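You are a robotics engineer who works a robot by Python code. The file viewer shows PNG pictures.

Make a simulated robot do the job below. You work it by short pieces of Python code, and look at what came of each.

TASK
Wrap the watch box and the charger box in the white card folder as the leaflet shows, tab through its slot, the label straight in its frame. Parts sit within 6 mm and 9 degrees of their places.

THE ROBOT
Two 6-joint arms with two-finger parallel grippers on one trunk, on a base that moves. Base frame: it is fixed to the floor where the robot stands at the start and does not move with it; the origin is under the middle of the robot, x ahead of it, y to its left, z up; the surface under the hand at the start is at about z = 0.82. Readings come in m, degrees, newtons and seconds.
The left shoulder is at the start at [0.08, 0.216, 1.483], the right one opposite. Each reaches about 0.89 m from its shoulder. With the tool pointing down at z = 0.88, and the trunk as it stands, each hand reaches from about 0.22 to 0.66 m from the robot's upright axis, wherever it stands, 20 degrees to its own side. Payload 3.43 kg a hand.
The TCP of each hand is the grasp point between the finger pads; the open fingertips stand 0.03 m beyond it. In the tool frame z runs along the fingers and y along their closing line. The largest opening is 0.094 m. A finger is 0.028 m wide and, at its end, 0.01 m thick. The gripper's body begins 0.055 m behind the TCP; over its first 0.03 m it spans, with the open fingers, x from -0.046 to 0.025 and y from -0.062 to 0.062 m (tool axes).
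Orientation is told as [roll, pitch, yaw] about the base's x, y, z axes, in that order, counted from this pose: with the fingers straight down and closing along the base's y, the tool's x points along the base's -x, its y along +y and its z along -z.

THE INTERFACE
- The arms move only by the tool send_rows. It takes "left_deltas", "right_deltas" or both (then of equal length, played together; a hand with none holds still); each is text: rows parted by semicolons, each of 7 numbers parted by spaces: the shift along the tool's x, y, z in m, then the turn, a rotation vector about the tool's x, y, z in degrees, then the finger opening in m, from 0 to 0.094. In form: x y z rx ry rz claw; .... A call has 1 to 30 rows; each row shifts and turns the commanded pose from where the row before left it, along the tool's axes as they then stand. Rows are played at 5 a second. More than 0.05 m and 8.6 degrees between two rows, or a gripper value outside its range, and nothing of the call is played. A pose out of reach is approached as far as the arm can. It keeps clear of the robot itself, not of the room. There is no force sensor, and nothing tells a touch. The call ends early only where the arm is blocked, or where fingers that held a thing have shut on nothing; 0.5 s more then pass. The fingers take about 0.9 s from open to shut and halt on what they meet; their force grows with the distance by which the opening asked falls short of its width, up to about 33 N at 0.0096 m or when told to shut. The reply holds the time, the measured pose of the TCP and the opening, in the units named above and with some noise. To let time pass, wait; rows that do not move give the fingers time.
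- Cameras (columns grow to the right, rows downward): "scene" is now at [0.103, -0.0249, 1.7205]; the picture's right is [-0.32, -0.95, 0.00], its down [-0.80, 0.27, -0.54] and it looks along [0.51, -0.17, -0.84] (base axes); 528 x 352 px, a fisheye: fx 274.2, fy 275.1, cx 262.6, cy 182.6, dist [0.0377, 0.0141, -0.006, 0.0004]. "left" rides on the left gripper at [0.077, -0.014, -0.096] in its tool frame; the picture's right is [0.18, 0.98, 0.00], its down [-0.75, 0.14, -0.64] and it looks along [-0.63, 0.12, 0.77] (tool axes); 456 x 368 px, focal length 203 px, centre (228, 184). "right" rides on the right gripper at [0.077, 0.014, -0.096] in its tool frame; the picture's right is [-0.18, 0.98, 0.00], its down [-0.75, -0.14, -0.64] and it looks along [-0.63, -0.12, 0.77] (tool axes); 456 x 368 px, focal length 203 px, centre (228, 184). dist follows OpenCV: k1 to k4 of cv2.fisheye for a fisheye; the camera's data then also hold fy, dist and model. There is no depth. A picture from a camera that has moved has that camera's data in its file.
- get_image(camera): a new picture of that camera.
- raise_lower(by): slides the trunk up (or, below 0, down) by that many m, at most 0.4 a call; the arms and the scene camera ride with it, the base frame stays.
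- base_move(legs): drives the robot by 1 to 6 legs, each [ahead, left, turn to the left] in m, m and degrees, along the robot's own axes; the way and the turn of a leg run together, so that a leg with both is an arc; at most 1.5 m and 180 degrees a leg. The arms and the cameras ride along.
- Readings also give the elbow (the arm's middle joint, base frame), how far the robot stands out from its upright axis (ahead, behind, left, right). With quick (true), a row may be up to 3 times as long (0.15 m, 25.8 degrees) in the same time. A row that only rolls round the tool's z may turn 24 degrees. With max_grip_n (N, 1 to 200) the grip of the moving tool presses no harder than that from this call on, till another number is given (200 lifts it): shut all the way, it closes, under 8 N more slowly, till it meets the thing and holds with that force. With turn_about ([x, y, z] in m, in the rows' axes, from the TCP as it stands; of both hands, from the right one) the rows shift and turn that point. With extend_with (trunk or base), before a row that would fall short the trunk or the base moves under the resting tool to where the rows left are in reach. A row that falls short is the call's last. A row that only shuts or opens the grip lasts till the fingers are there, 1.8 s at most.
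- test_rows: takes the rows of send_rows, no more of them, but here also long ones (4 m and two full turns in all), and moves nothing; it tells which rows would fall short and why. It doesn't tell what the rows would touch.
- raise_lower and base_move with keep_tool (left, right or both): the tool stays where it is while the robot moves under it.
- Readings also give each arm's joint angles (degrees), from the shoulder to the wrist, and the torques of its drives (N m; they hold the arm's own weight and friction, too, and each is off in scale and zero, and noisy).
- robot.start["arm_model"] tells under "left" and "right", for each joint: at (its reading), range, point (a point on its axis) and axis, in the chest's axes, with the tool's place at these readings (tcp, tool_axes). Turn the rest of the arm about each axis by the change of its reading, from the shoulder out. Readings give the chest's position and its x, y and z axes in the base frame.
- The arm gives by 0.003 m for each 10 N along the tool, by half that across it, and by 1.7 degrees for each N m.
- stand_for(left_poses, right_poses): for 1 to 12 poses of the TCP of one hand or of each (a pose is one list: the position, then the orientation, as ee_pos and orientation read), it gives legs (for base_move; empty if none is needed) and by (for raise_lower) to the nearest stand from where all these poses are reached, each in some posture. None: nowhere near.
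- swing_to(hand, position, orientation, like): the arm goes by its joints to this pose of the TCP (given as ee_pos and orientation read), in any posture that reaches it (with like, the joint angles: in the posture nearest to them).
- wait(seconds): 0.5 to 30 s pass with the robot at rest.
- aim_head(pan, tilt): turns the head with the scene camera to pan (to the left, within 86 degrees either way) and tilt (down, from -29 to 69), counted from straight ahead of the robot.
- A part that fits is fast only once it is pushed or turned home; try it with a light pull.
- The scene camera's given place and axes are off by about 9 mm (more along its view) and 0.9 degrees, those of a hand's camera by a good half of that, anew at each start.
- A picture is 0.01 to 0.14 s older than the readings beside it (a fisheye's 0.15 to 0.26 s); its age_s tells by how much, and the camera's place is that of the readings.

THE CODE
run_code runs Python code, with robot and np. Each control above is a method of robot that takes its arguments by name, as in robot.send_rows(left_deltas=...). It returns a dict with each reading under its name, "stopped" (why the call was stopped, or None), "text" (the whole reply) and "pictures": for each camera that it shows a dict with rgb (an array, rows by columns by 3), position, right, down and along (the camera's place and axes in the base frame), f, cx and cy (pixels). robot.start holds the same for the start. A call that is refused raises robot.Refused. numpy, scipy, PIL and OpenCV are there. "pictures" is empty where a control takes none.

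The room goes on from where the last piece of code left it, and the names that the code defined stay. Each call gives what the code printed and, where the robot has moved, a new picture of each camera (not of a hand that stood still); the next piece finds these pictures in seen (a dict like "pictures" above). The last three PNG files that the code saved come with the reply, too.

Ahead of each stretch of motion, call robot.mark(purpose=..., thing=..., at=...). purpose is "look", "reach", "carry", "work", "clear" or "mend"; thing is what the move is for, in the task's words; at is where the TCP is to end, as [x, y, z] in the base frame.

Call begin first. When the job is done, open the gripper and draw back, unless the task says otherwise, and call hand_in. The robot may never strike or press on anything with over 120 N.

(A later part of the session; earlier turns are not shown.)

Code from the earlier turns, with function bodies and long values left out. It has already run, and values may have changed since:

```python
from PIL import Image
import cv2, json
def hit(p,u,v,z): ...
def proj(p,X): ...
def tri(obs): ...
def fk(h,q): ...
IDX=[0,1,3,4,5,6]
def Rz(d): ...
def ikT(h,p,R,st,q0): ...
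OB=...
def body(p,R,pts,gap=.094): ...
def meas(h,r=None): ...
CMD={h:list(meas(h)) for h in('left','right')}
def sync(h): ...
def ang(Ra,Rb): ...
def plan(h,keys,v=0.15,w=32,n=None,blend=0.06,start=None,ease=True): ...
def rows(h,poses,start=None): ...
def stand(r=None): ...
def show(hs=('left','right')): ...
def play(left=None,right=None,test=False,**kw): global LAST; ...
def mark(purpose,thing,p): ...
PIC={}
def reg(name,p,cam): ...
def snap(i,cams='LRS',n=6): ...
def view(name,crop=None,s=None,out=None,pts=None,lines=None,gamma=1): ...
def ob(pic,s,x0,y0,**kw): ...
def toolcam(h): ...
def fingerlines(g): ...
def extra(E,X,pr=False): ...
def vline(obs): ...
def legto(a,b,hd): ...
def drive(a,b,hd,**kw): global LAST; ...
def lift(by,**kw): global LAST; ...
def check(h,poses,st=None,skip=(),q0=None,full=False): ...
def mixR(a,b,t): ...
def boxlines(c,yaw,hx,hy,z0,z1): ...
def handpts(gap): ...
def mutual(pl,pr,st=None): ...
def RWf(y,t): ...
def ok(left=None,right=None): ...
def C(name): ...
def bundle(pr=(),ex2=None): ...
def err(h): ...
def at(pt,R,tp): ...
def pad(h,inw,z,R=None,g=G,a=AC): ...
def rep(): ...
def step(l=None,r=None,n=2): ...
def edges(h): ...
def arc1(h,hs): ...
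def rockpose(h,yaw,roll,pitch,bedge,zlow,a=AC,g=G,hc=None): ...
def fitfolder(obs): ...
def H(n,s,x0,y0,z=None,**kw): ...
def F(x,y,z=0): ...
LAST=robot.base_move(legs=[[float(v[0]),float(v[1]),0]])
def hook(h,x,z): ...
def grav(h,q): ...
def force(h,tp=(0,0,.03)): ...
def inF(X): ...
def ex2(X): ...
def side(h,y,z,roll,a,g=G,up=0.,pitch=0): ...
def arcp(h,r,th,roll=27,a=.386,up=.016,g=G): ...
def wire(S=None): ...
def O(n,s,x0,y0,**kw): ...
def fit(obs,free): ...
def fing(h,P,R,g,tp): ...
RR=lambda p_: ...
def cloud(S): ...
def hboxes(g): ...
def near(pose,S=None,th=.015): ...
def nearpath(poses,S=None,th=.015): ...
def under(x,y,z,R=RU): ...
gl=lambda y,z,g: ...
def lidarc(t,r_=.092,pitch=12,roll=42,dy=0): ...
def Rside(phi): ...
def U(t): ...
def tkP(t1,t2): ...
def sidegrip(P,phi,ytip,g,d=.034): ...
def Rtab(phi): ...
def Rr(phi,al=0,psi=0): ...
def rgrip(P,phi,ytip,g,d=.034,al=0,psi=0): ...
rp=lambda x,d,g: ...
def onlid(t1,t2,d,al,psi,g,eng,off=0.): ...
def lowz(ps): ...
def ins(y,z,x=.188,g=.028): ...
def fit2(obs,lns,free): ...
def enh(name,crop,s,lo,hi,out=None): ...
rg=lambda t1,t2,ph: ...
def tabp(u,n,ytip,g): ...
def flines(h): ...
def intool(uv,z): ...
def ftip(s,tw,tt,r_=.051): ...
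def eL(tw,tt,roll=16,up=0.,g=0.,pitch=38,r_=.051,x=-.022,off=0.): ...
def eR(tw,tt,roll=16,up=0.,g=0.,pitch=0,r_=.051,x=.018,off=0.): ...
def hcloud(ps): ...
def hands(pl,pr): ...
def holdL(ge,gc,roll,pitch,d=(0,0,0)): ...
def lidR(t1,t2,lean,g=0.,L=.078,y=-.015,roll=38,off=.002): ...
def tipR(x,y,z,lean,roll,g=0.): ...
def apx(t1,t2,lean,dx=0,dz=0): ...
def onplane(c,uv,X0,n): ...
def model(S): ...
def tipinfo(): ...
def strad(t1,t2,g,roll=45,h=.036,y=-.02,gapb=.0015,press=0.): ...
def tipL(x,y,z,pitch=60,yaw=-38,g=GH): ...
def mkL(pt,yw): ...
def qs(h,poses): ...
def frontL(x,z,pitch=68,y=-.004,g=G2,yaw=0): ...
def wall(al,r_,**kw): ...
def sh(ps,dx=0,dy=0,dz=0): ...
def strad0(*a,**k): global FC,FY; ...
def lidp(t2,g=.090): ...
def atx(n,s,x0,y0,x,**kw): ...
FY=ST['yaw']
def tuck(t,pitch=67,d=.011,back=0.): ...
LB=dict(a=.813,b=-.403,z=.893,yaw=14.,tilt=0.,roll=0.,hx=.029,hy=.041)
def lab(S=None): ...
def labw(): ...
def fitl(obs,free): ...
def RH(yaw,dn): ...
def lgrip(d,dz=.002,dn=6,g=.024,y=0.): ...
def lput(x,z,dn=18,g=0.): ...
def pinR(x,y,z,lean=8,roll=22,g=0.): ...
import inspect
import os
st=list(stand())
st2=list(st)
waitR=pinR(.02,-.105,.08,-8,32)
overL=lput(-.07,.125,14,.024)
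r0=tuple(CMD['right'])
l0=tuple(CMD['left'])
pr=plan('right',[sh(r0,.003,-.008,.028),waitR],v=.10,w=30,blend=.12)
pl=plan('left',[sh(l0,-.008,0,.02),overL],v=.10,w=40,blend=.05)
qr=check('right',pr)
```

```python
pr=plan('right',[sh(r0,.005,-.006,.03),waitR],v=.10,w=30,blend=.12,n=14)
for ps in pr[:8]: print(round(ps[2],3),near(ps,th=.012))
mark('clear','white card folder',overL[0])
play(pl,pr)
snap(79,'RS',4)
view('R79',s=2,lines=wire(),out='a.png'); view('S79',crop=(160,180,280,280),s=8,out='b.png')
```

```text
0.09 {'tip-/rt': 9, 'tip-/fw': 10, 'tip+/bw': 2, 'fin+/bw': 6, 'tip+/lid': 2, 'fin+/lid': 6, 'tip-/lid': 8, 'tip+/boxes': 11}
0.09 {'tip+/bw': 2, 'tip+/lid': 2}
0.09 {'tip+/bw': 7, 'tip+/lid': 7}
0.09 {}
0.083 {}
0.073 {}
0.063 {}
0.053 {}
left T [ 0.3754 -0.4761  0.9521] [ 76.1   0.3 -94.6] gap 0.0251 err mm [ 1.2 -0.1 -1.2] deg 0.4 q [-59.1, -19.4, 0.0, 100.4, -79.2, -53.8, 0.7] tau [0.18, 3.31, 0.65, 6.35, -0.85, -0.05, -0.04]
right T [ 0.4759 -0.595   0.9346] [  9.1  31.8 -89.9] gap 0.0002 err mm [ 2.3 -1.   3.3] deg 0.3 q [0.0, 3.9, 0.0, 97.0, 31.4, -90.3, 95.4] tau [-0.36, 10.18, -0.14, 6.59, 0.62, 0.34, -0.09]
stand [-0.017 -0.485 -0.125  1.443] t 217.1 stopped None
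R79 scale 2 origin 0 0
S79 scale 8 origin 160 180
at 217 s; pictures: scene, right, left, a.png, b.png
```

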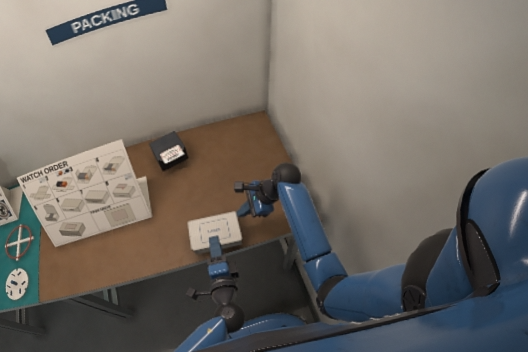

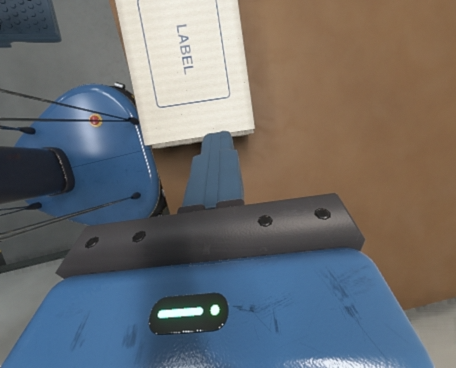

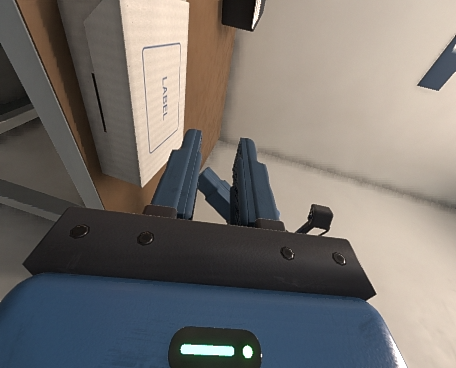

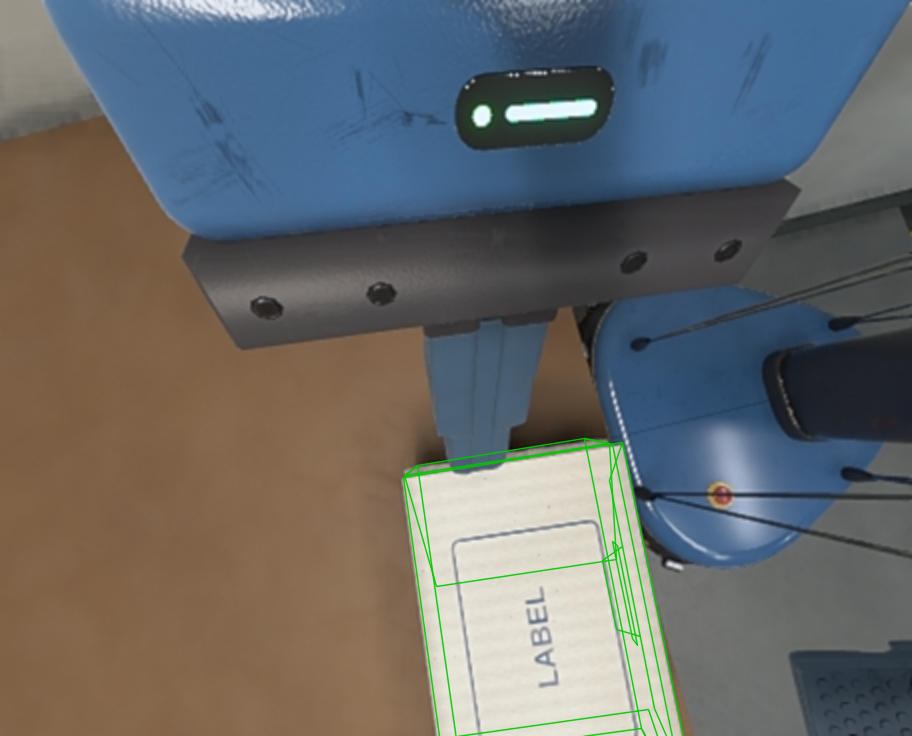

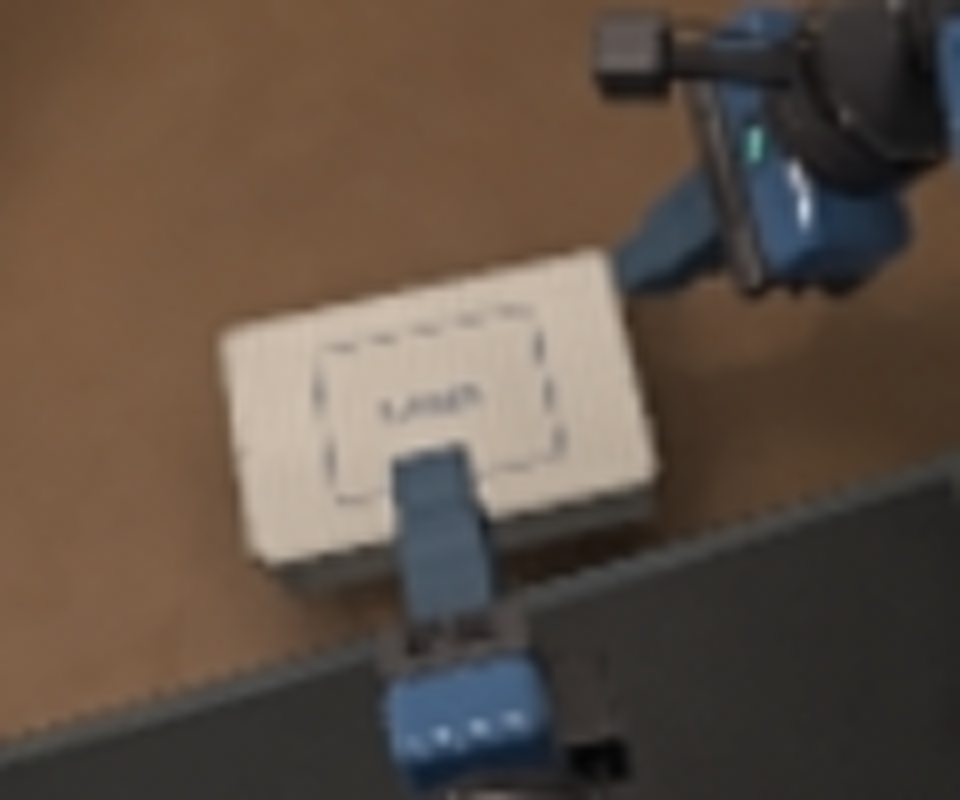

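```python
snap(79,'L',6)
mark('reach','label',lgrip(.011)[0])
lift(-.12,keep_tool='both')
pre=lgrip(-.03)
mid=(lgrip(-.13)[0]+[0,0,.045],mixR(overL[1],pre[1],.8) if False else RH(10,9),.024)
pl=plan('left',[mid,lgrip(-.06,dz=.006),pre],v=.16,w=30,blend=.1)
print(len(pl)); nearpath(pl,th=.03); hands(pl,[tuple(CMD['right'])]); mutual(pl,[tuple(CMD['right'])])
check('left',pl); ok(pl+[lgrip(.011)])
view('L79',s=2,out='a.png')
```

```text
left T [ 0.3755 -0.4762  0.9523] [ 76.1   0.2 -94.6] gap 0.0251 err mm [0. 0. 0.] deg 0.0 q [-59.1, -21.1, 0.0, 123.2, -65.9, -60.1, -23.3] tau [0.68, 2.68, 0.8, 6.59, -0.94, 0.62, -0.06]
right T [ 0.4752 -0.5953  0.935 ] [  9.7  31.6 -89.5] gap 0.0002 err mm [0. 0. 0.] deg 0.0 q [-0.1, 8.4, 0.0, 113.6, 33.0, -107.9, 106.6] tau [-0.33, 11.01, 0.15, 5.88, 0.51, 0.52, -0.1]
stand [-0.017 -0.484 -0.125  1.324] t 219.4 stopped None
13
near 13 {'body/lt': (15, 9), 'body/bw': (16, 9), 'body/lid': (16, 9), 'wrist/lt': (7, 12), 'body/boxes': (28, 9), 'wrist/rt': (14, 11), 'wrist/bw': (11, 12), 'wrist/lid': (11, 12), 'wrist/boxes': (22, 11)}
hands (40, 'wrist', 'tip+', 11) end (44, 'wrist', 'tip+', 12)
between arms 0.045 at 10 of 13
left end q [-24.  29.   0.  49. -96. -39.  12.] margin 25.2 ikerr 0.0001 dq 11 {'leaflet': 0.074, 'block': 0.067, 'table': 0.031, 'label': 0.032, 'box': 0.01}
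every row is in reach
L79 scale 2 origin 0 0
at 219 s; pictures: scene, a.png
```

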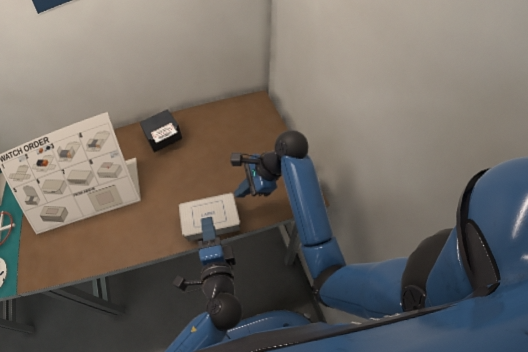

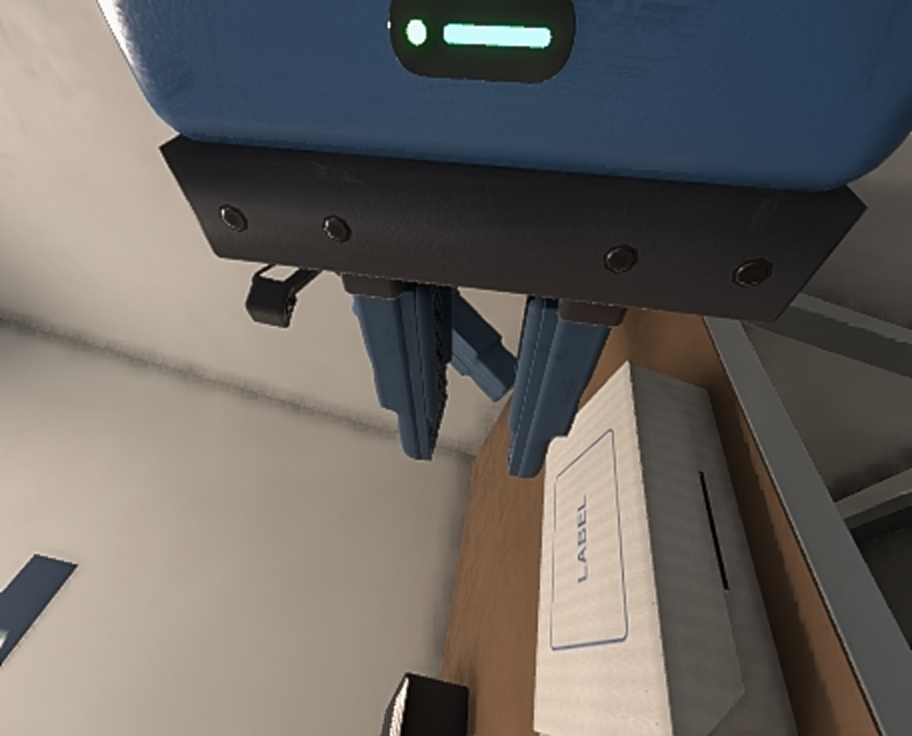

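```python
pre=lgrip(-.022)
mid=(lgrip(-.11)[0]+[0,0,.042],RH(11,8),.024)
pl=plan('left',[mid,lgrip(-.05,dz=.012),pre],v=.15,w=30,blend=.08)
nearpath(pl,th=.03); check('left',pl)
play(pl)
snap(80,'LS',6)
view('L80',s=2,lines=labw(),out='a.png'); view('L80',crop=(170,170,330,330),s=6,lines=labw()+flines('left'),out='b.png'); view('S80',crop=(130,100,210,180),s=12,lines=labw()+flines('left'),out='c.png')
```

```text
near 14 {'body/lt': (24, 9), 'body/bw': (22, 10), 'body/lid': (22, 10), 'wrist/lt': (8, 13), 'wrist/rt': (14, 13), 'wrist/bw': (12, 13), 'wrist/lid': (12, 13), 'wrist/boxes': (23, 13)}
left end q [-23.  30.   0.  46. -97. -38.  14.] margin 25.2 ikerr 0.0001 dq 10 {'leaflet': 0.069, 'block': 0.059, 'table': 0.031, 'label': 0.024, 'box': 0.011}
left T [ 0.7325 -0.4246  0.8991] [ 83.9  -0.1 -75.7] gap 0.0251 err mm [-1.1 -1.  -0.5] deg 0.3 q [-23.4, 30.0, 0.0, 47.1, -96.7, -38.0, 13.3] tau [0.21, 19.03, 0.75, 6.78, -0.58, -0.2, -0.17]
stand [-0.017 -0.484 -0.125  1.324] t 222.7 stopped None
L80 scale 2 origin 0 0
L80 scale 6 origin 170 170
S80 scale 12 origin 130 100
at 223 s; pictures: scene, left, a.png, b.png, c.png
```

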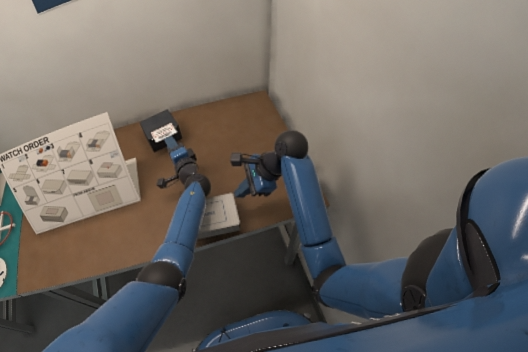

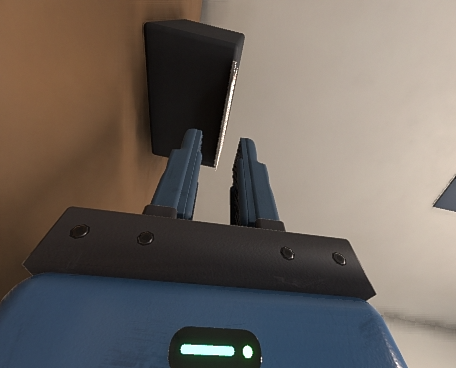

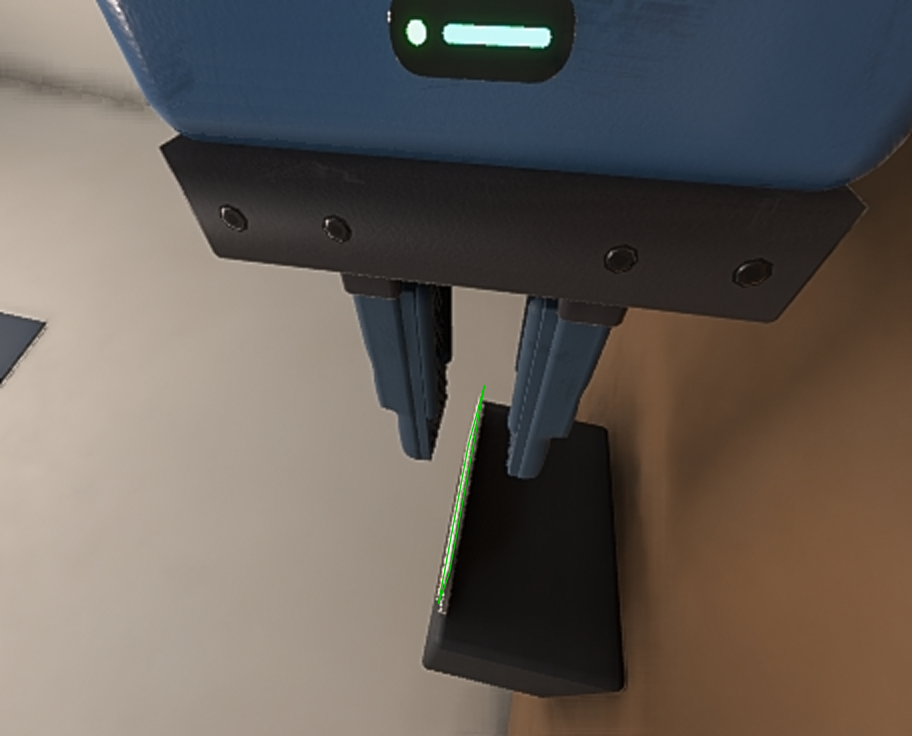

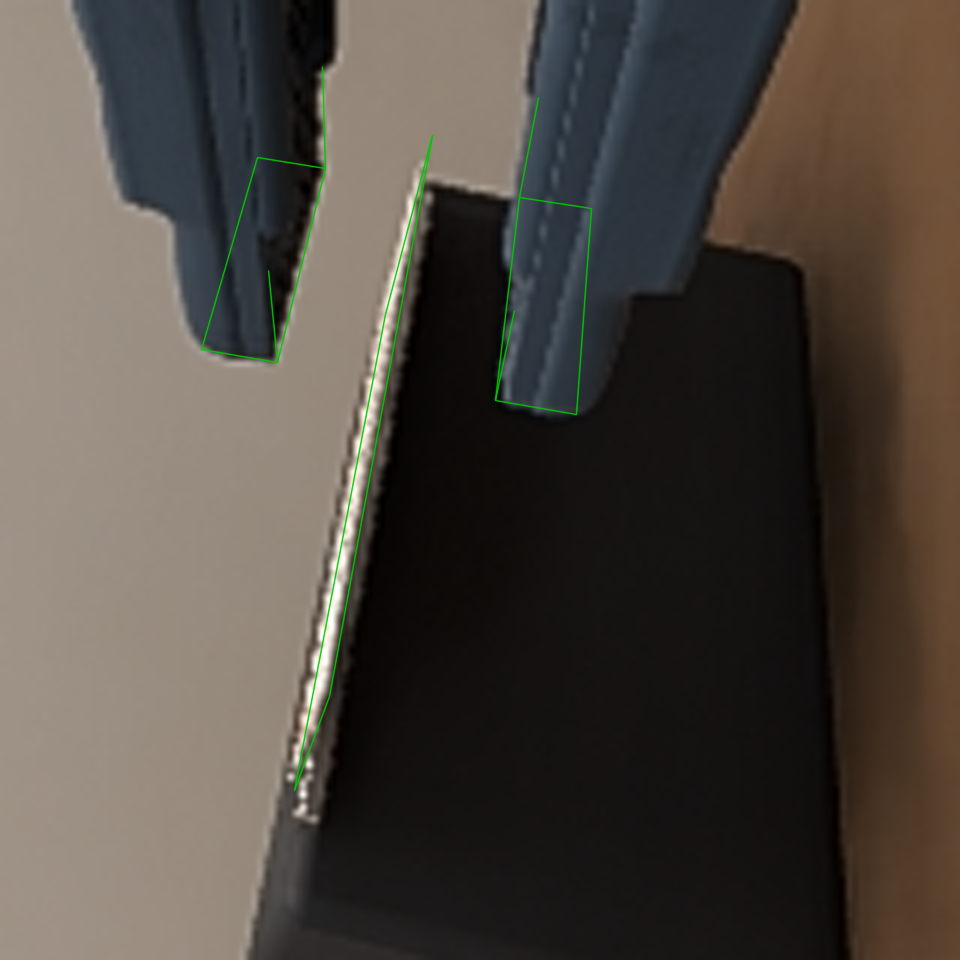

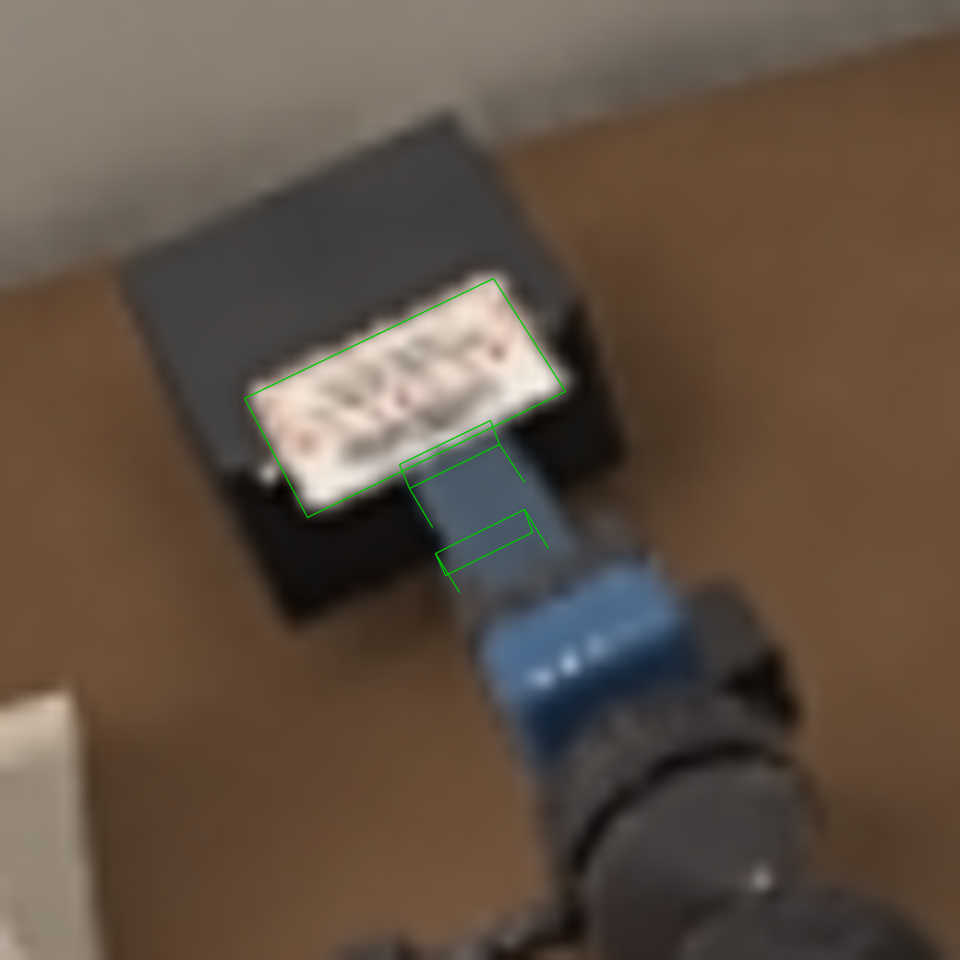

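```python
gp=lgrip(.012,dz=.0022,dn=4,g=.016,y=.002)
pl=plan('left',[gp],v=.05,w=20)
check('left',pl); ok(pl)
play(pl+[(gp[0],gp[1],0.)]*2)
snap(81,'LS',6)
rep()
view('L81',crop=(170,130,330,330),s=5,lines=labw(),gamma=.6,out='b.png'); view('S81',crop=(130,100,210,180),s=12,lines=labw(),out='c.png')
```

```text
left end q [ -21.   41.    0.   25. -114.  -40.   33.] margin 23.4 ikerr 0.0 dq 6 {'leaflet': 0.05, 'block': 0.024, 'table': 0.027, 'label': -0.001, 'box': 0.01}
every row is in reach
left T [ 0.7654 -0.4138  0.8989] [ 85.9  -0.1 -75.5] gap 0.0001 err mm [-0.5 -0.6  0.1] deg 0.2 q [-21.1, 40.3, 0.0, 26.8, -113.0, -39.2, 31.8] tau [0.51, 20.24, 0.39, 6.56, -0.5, -0.37, -0.1]
stand [-0.017 -0.484 -0.125  1.324] t 224.7 stopped None
left pad [ 0.7943 -0.4063  0.8968] push [-1.3 -0.4 -0.7]
right pad [ 0.4782 -0.5787  0.9089] push [-0.7 -1.   2. ]
L81 scale 5 origin 170 130
S81 scale 12 origin 130 100
at 225 s; pictures: scene, left, b.png, c.png
```

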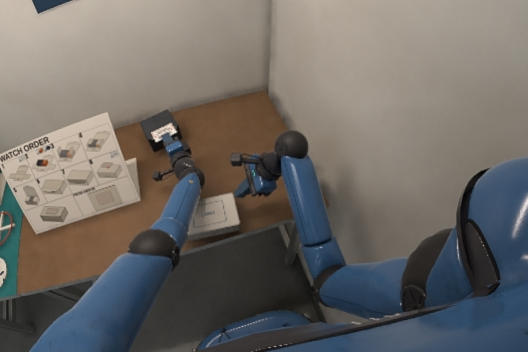

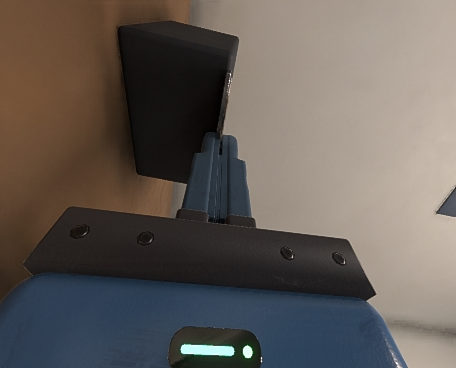

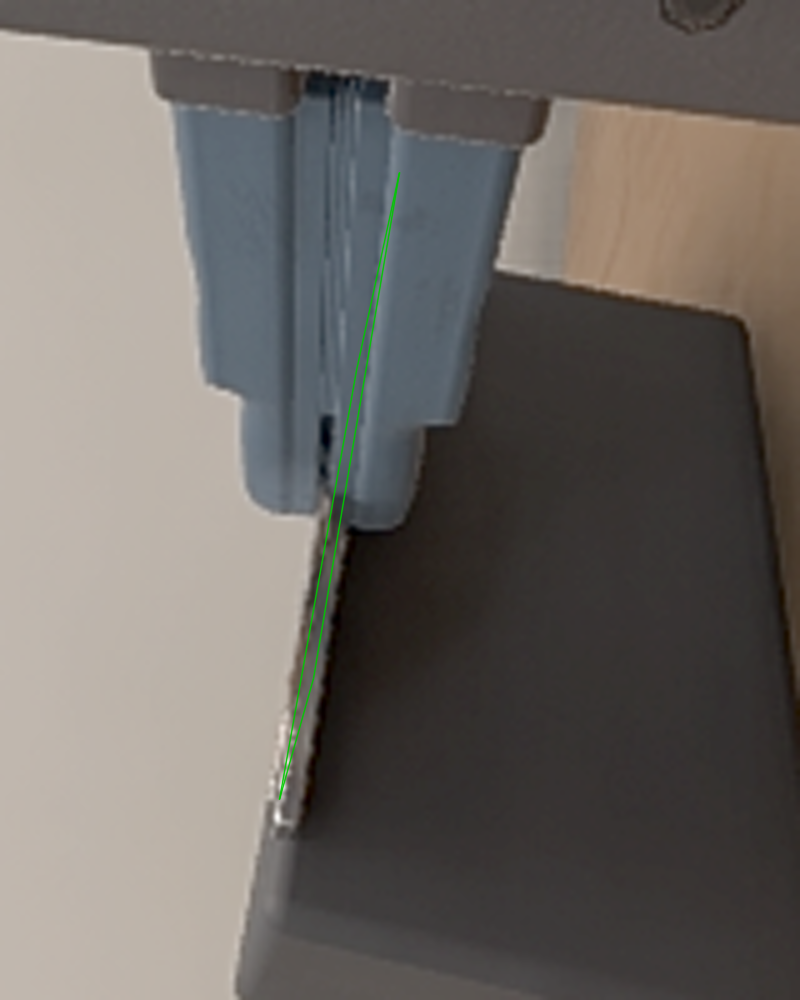

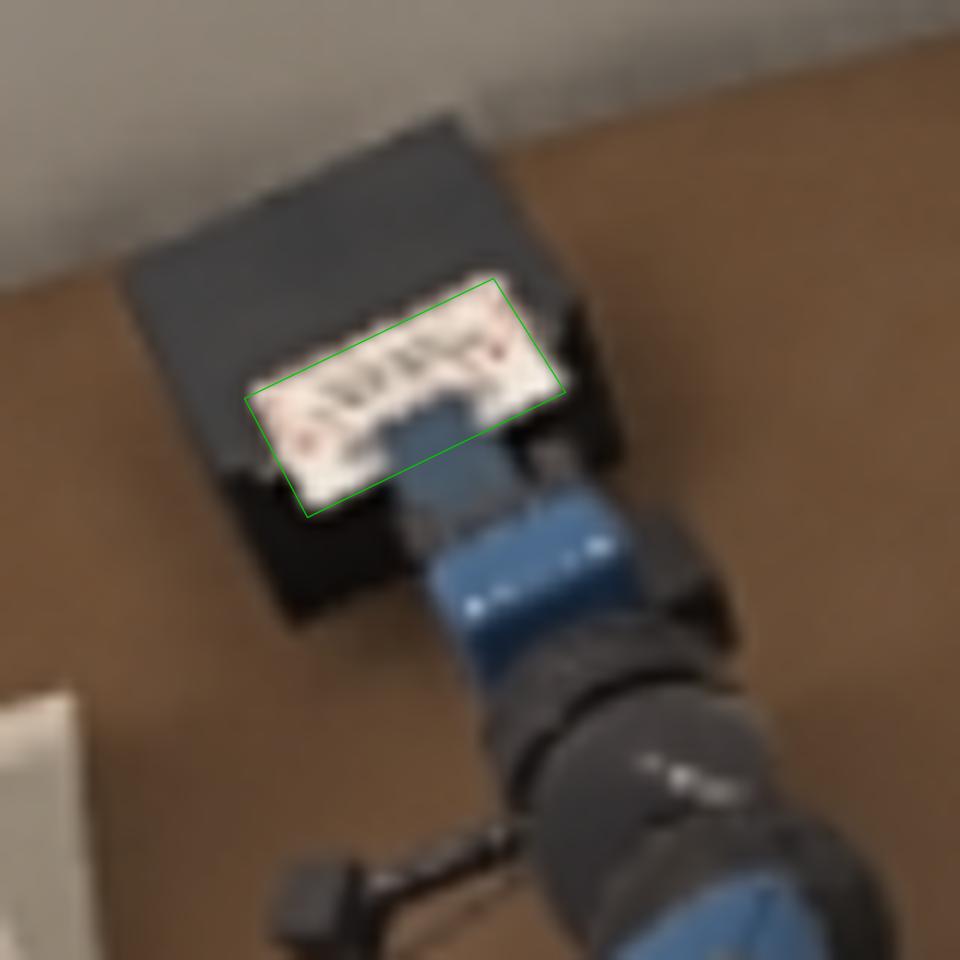

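```python
mark('carry','label',lput(-.02,.062)[0])
k1=lgrip(-.003,dz=.008,dn=4,g=0.,y=.002); k2=lgrip(-.04,dz=.026,dn=5,g=0.,y=.002)
pl=plan('left',[k1,k2],v=.05,w=20)
check('left',pl); nearpath(pl,th=.02)
play(pl)
snap(82,'LS',6)
rep()
view('L82',crop=(170,130,330,330),s=5,gamma=.6,out='b.png'); view('S82',crop=(130,100,210,180),s=12,lines=labw(),out='c.png')
```

```text
left end q [-25.  25.   0.  58. -90. -39.   4.] margin 27.1 ikerr 0.0 dq 6 {'leaflet': 0.052, 'block': 0.028, 'table': 0.028, 'label': -0.002, 'box': 0.014}
near 8 {'wrist/lt': (3, 0), 'wrist/bw': (8, 0), 'wrist/lid': (8, 0), 'wrist/boxes': (18, 0), 'wrist/rt': (15, 2)}
left T [ 0.7185 -0.4236  0.9106] [ 83.5  -0.1 -75.6] gap 0.0001 err mm [  2.9   2.6 -12.5] deg 1.5 q [-24.2, 25.3, 0.0, 57.7, -88.5, -38.4, 3.3] tau [-1.21, 26.82, 0.78, 12.39, -2.72, -0.42, -0.01]
stand [-0.012 -0.485 -0.13   1.323] t 226.6 stopped None
left pad [ 0.7473 -0.4162  0.9073] push [-6.2 -0.8 13.3]
right pad [ 0.4795 -0.5794  0.9084] push [-0.6 -1.1  2.1]
L82 scale 5 origin 170 130
S82 scale 12 origin 130 100
at 227 s; pictures: scene, left, b.png, c.png
```

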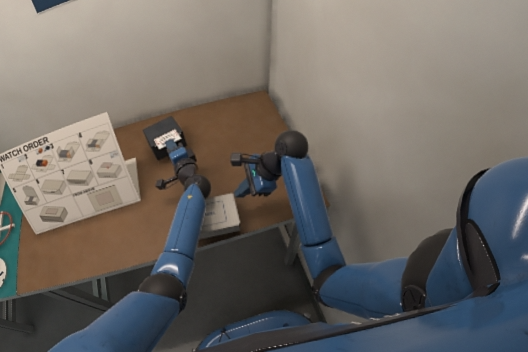

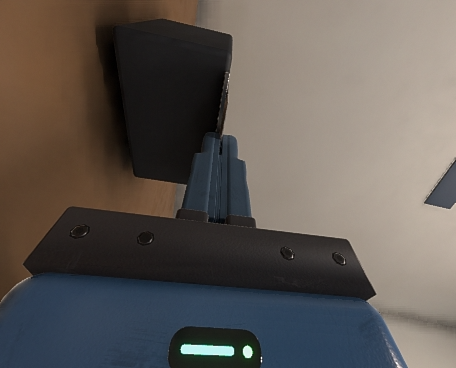

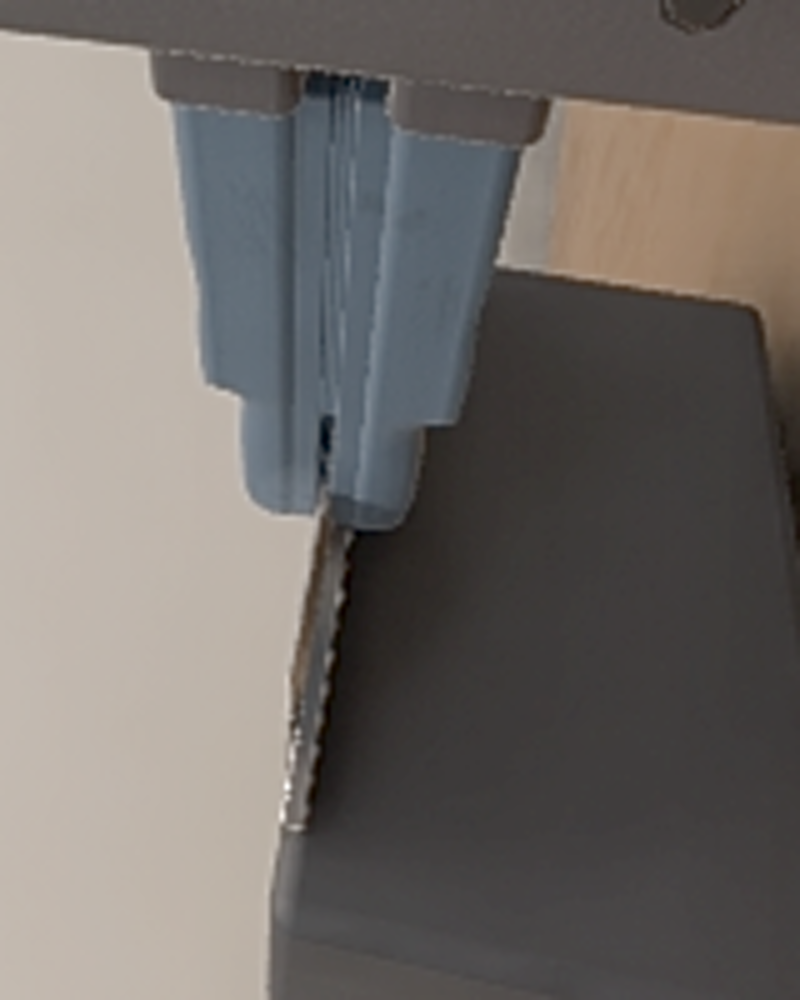

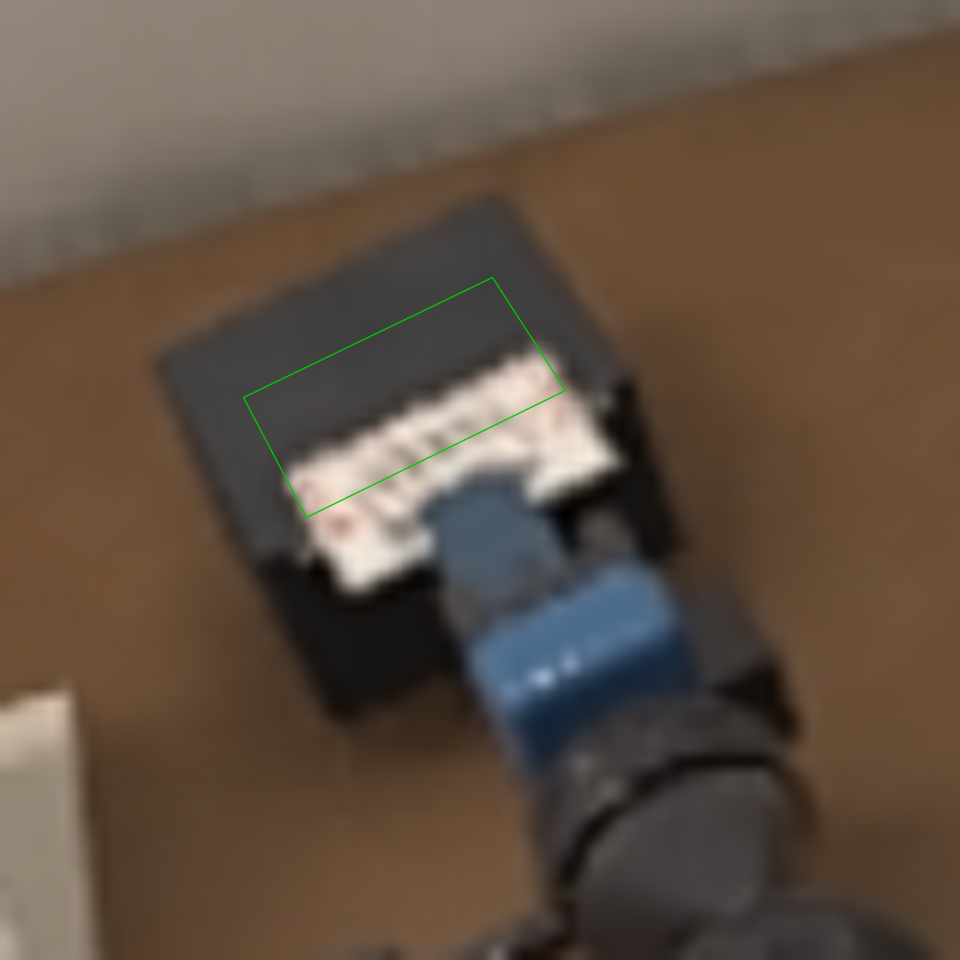

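```python
h='left';q=LAST[h+'_joint angles'];p,R,pts,axs=fk(h,q);c=p+R@np.array([0,0,.03])
J=np.array([np.r_[np.cross(axs[i],c-pts[i]),axs[i]] for i in IDX]);tau=(np.array(LAST[h+'_joint torques'])-grav(h,q))[IDX]
print(tau.round(2),np.linalg.solve(J,tau).round(2))
snap(83,'LS',16)
view('L83',crop=(205,195,265,310),s=9,gamma=.55,out='a.png')
view('L80',crop=(195,180,265,330),s=7,gamma=.55,out='b.png')
view('S80',crop=(138,106,186,154),s=20,gamma=.45,out='c.png')
```

```text
[-1.81  8.31  5.02 -2.17 -0.42  0.05] [ 4.99 -6.71  5.36  0.73 -2.12  2.03]
L83 scale 9 origin 205 195
L80 scale 7 origin 195 180
S80 scale 20 origin 138 106
at 227 s; pictures: a.png, b.png, c.png
```

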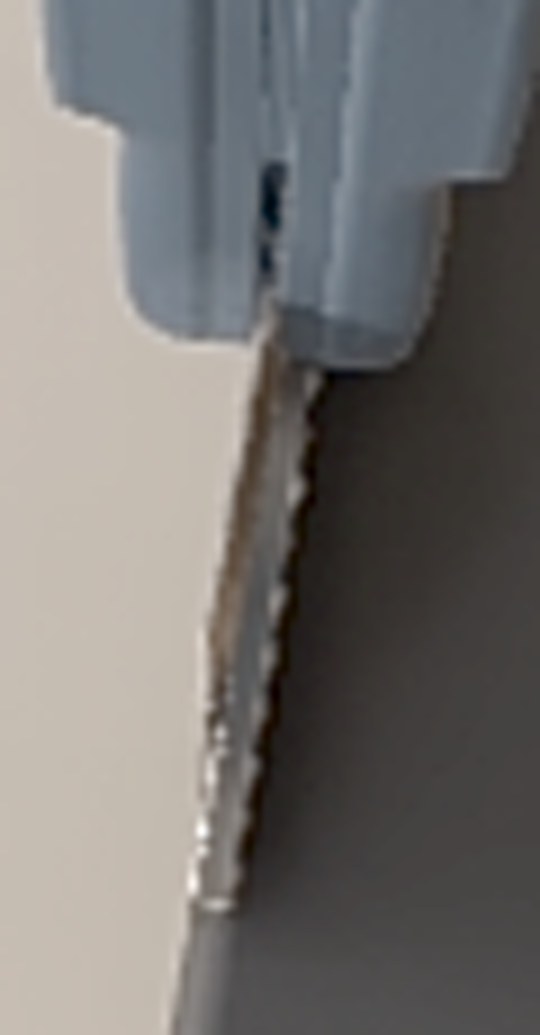

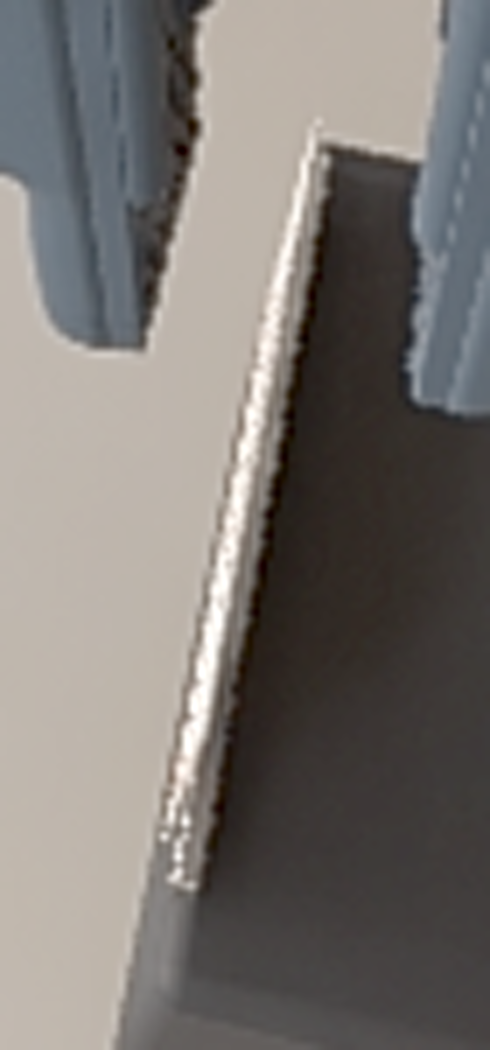

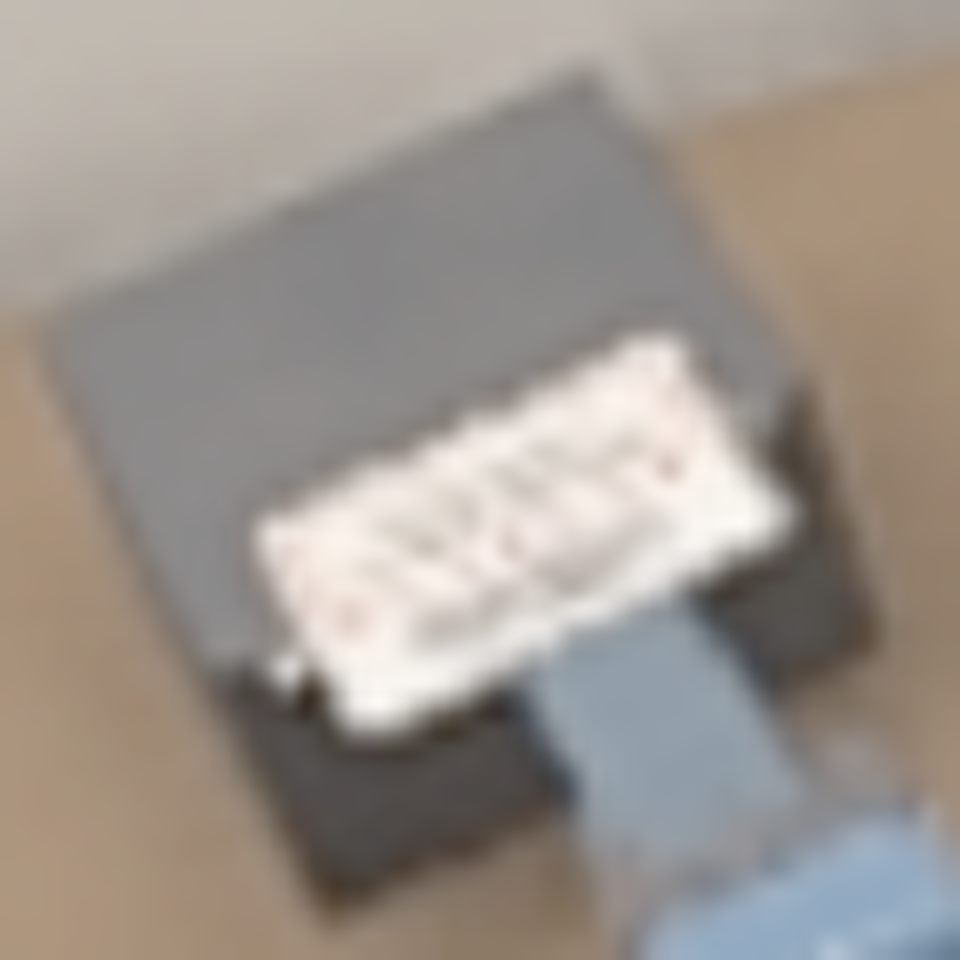

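```python
X=np.array([LB['a'],LB['b'],LB['z']]);o=[]
for n in PIC:
    c=C(n);d=X-c['position']
    if d@c['along']<=0: continue
    uv=proj(c,X)[0];H_,W_=c['rgb'].shape[:2]
    if 5<uv[0]<W_-5 and 5<uv[1]<H_-5 and n[0]!='S' and (uv[1]>175 or uv[0]<60 or uv[0]>430): o.append((round(float(d@c['along']),3),n,uv.round(0),round(float(np.degrees(np.arcsin(-d[2]/np.linalg.norm(d)))))))
o.sort(key=lambda t:t[0]);print(o[:14])
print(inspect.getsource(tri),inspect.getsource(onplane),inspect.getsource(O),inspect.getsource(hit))
ims=[]
for _,n,uv,_ in [t for t in o if int(''.join(ch for ch in t[1] if ch.isdigit()))<80][:6]:
    a=np.pad(PIC[n]['rgb'],((50,50),(50,50),(0,0)));u,v=uv.astype(int)
    im=cv2.resize((255*(a[v:v+100,u:u+100]/255.)**.7).astype(np.uint8),None,fx=4.5,fy=4.5,interpolation=cv2.INTER_CUBIC);cv2.putText(im,n,(5,20),0,.7,(0,255,0),1);ims.append(im)
Image.fromarray(np.vstack([np.hstack(ims[:3]),np.hstack(ims[3:6])])).save('a.png')
```

```text
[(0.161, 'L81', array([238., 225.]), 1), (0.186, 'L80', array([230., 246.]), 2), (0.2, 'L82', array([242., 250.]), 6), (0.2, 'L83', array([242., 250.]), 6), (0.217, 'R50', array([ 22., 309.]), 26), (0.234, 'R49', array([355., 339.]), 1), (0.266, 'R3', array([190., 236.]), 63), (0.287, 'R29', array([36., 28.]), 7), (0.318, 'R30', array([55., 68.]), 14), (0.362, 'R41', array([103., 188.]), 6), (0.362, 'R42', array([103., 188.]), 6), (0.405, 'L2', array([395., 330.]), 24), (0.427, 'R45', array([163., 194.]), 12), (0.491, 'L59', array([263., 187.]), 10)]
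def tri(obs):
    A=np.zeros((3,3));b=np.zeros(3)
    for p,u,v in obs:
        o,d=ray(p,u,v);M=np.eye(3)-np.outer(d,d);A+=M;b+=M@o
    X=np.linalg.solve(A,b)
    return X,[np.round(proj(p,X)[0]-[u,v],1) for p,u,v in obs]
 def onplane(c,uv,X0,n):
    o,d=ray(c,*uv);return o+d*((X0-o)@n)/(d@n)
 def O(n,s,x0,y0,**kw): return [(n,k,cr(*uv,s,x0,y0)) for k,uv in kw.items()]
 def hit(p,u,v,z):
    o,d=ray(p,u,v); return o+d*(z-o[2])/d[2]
at 227 s; pictures: a.png
```

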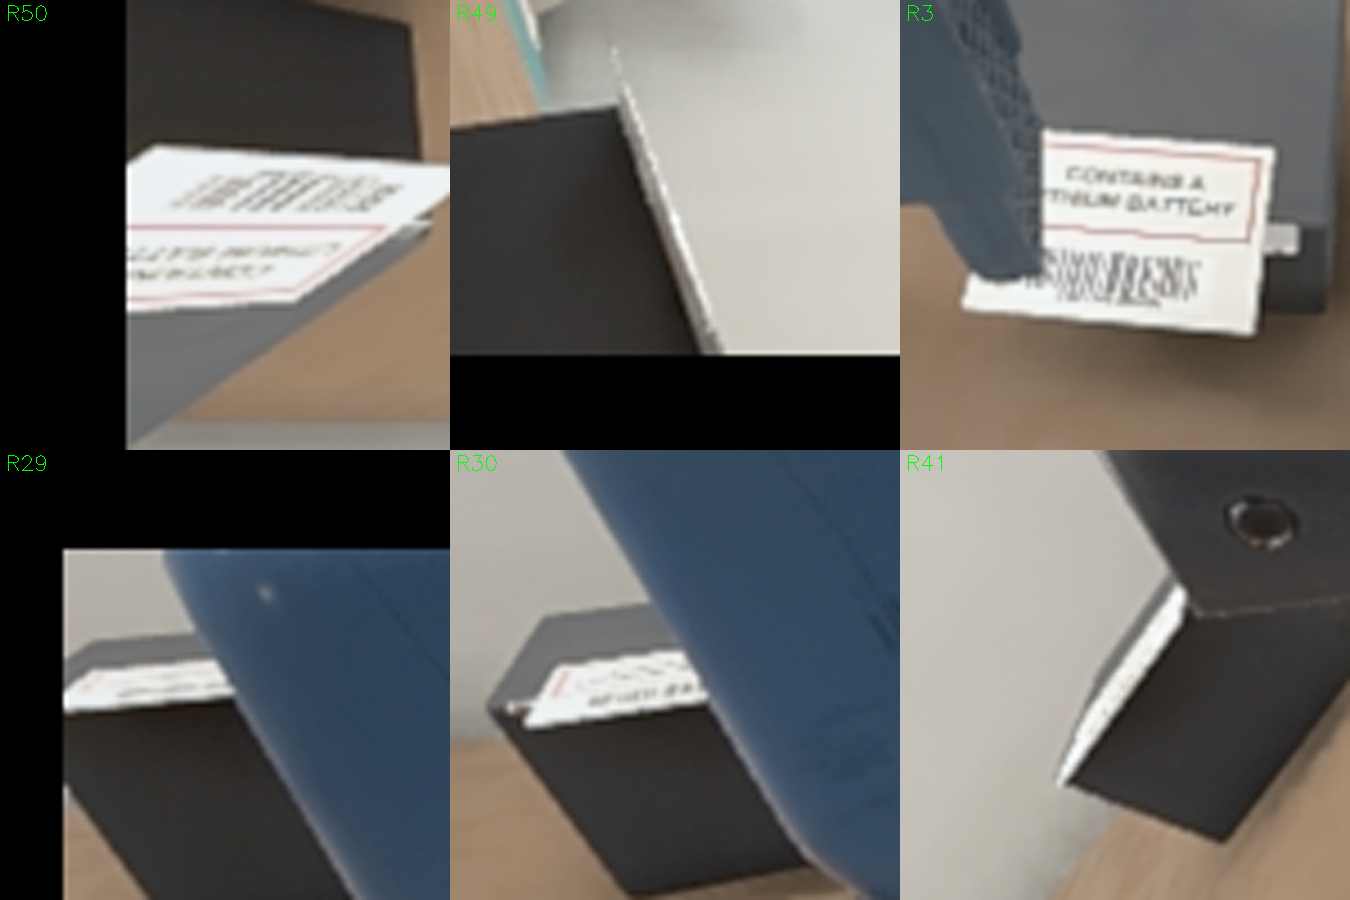

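```python
u=Rz(LB['yaw'])@[1,0,0];l_=Rz(LB['yaw'])@[0,1,0];w=1/np.array([.5,.7,.3,.12,.12,.04])
A=np.c_[J[:,:3]@u,J[:,2],J[:,3:]@l_];x,res,_,_=np.linalg.lstsq(A*w[:,None],tau*w,rcond=None)
print(x.round(2),(A@x-tau).round(2),np.sqrt(np.diag(np.linalg.inv((A*w[:,None]).T@(A*w[:,None])))).round(2));print(A.round(3))
print(LAST['chest axes'],LAST['chest position'],LAST['robot x, y, heading'])
view('L81',crop=(200,170,360,360),s=5,gamma=.55,out='a.png')
view('L83',crop=(200,170,360,360),s=5,gamma=.55,out='b.png')
view('L80',crop=(200,170,360,360),s=5,gamma=.55,out='c.png')
```

```text
[-3.81  9.92 -1.24] [ 0.62 -1.81  0.54  0.02  0.23 -0.05] [1.49 1.03 0.35]
[[ 0.313 -0.     0.   ]
 [ 0.322  0.682 -0.78 ]
 [ 0.079  0.493 -0.78 ]
 [-0.016 -0.145  0.622]
 [-0.002 -0.013  0.056]
 [ 0.     0.     0.002]]
[[0.9523, 0.3052, -0.003], [-0.3052, 0.9523, -0.0003], [0.0028, 0.0013, 1.0]] [0.1373, -0.4657, 1.3233] [0.1314, -0.4642, 17.8]
L81 scale 5 origin 200 170
L83 scale 5 origin 200 170
L80 scale 5 origin 200 170
at 227 s; pictures: a.png, b.png, c.png
```

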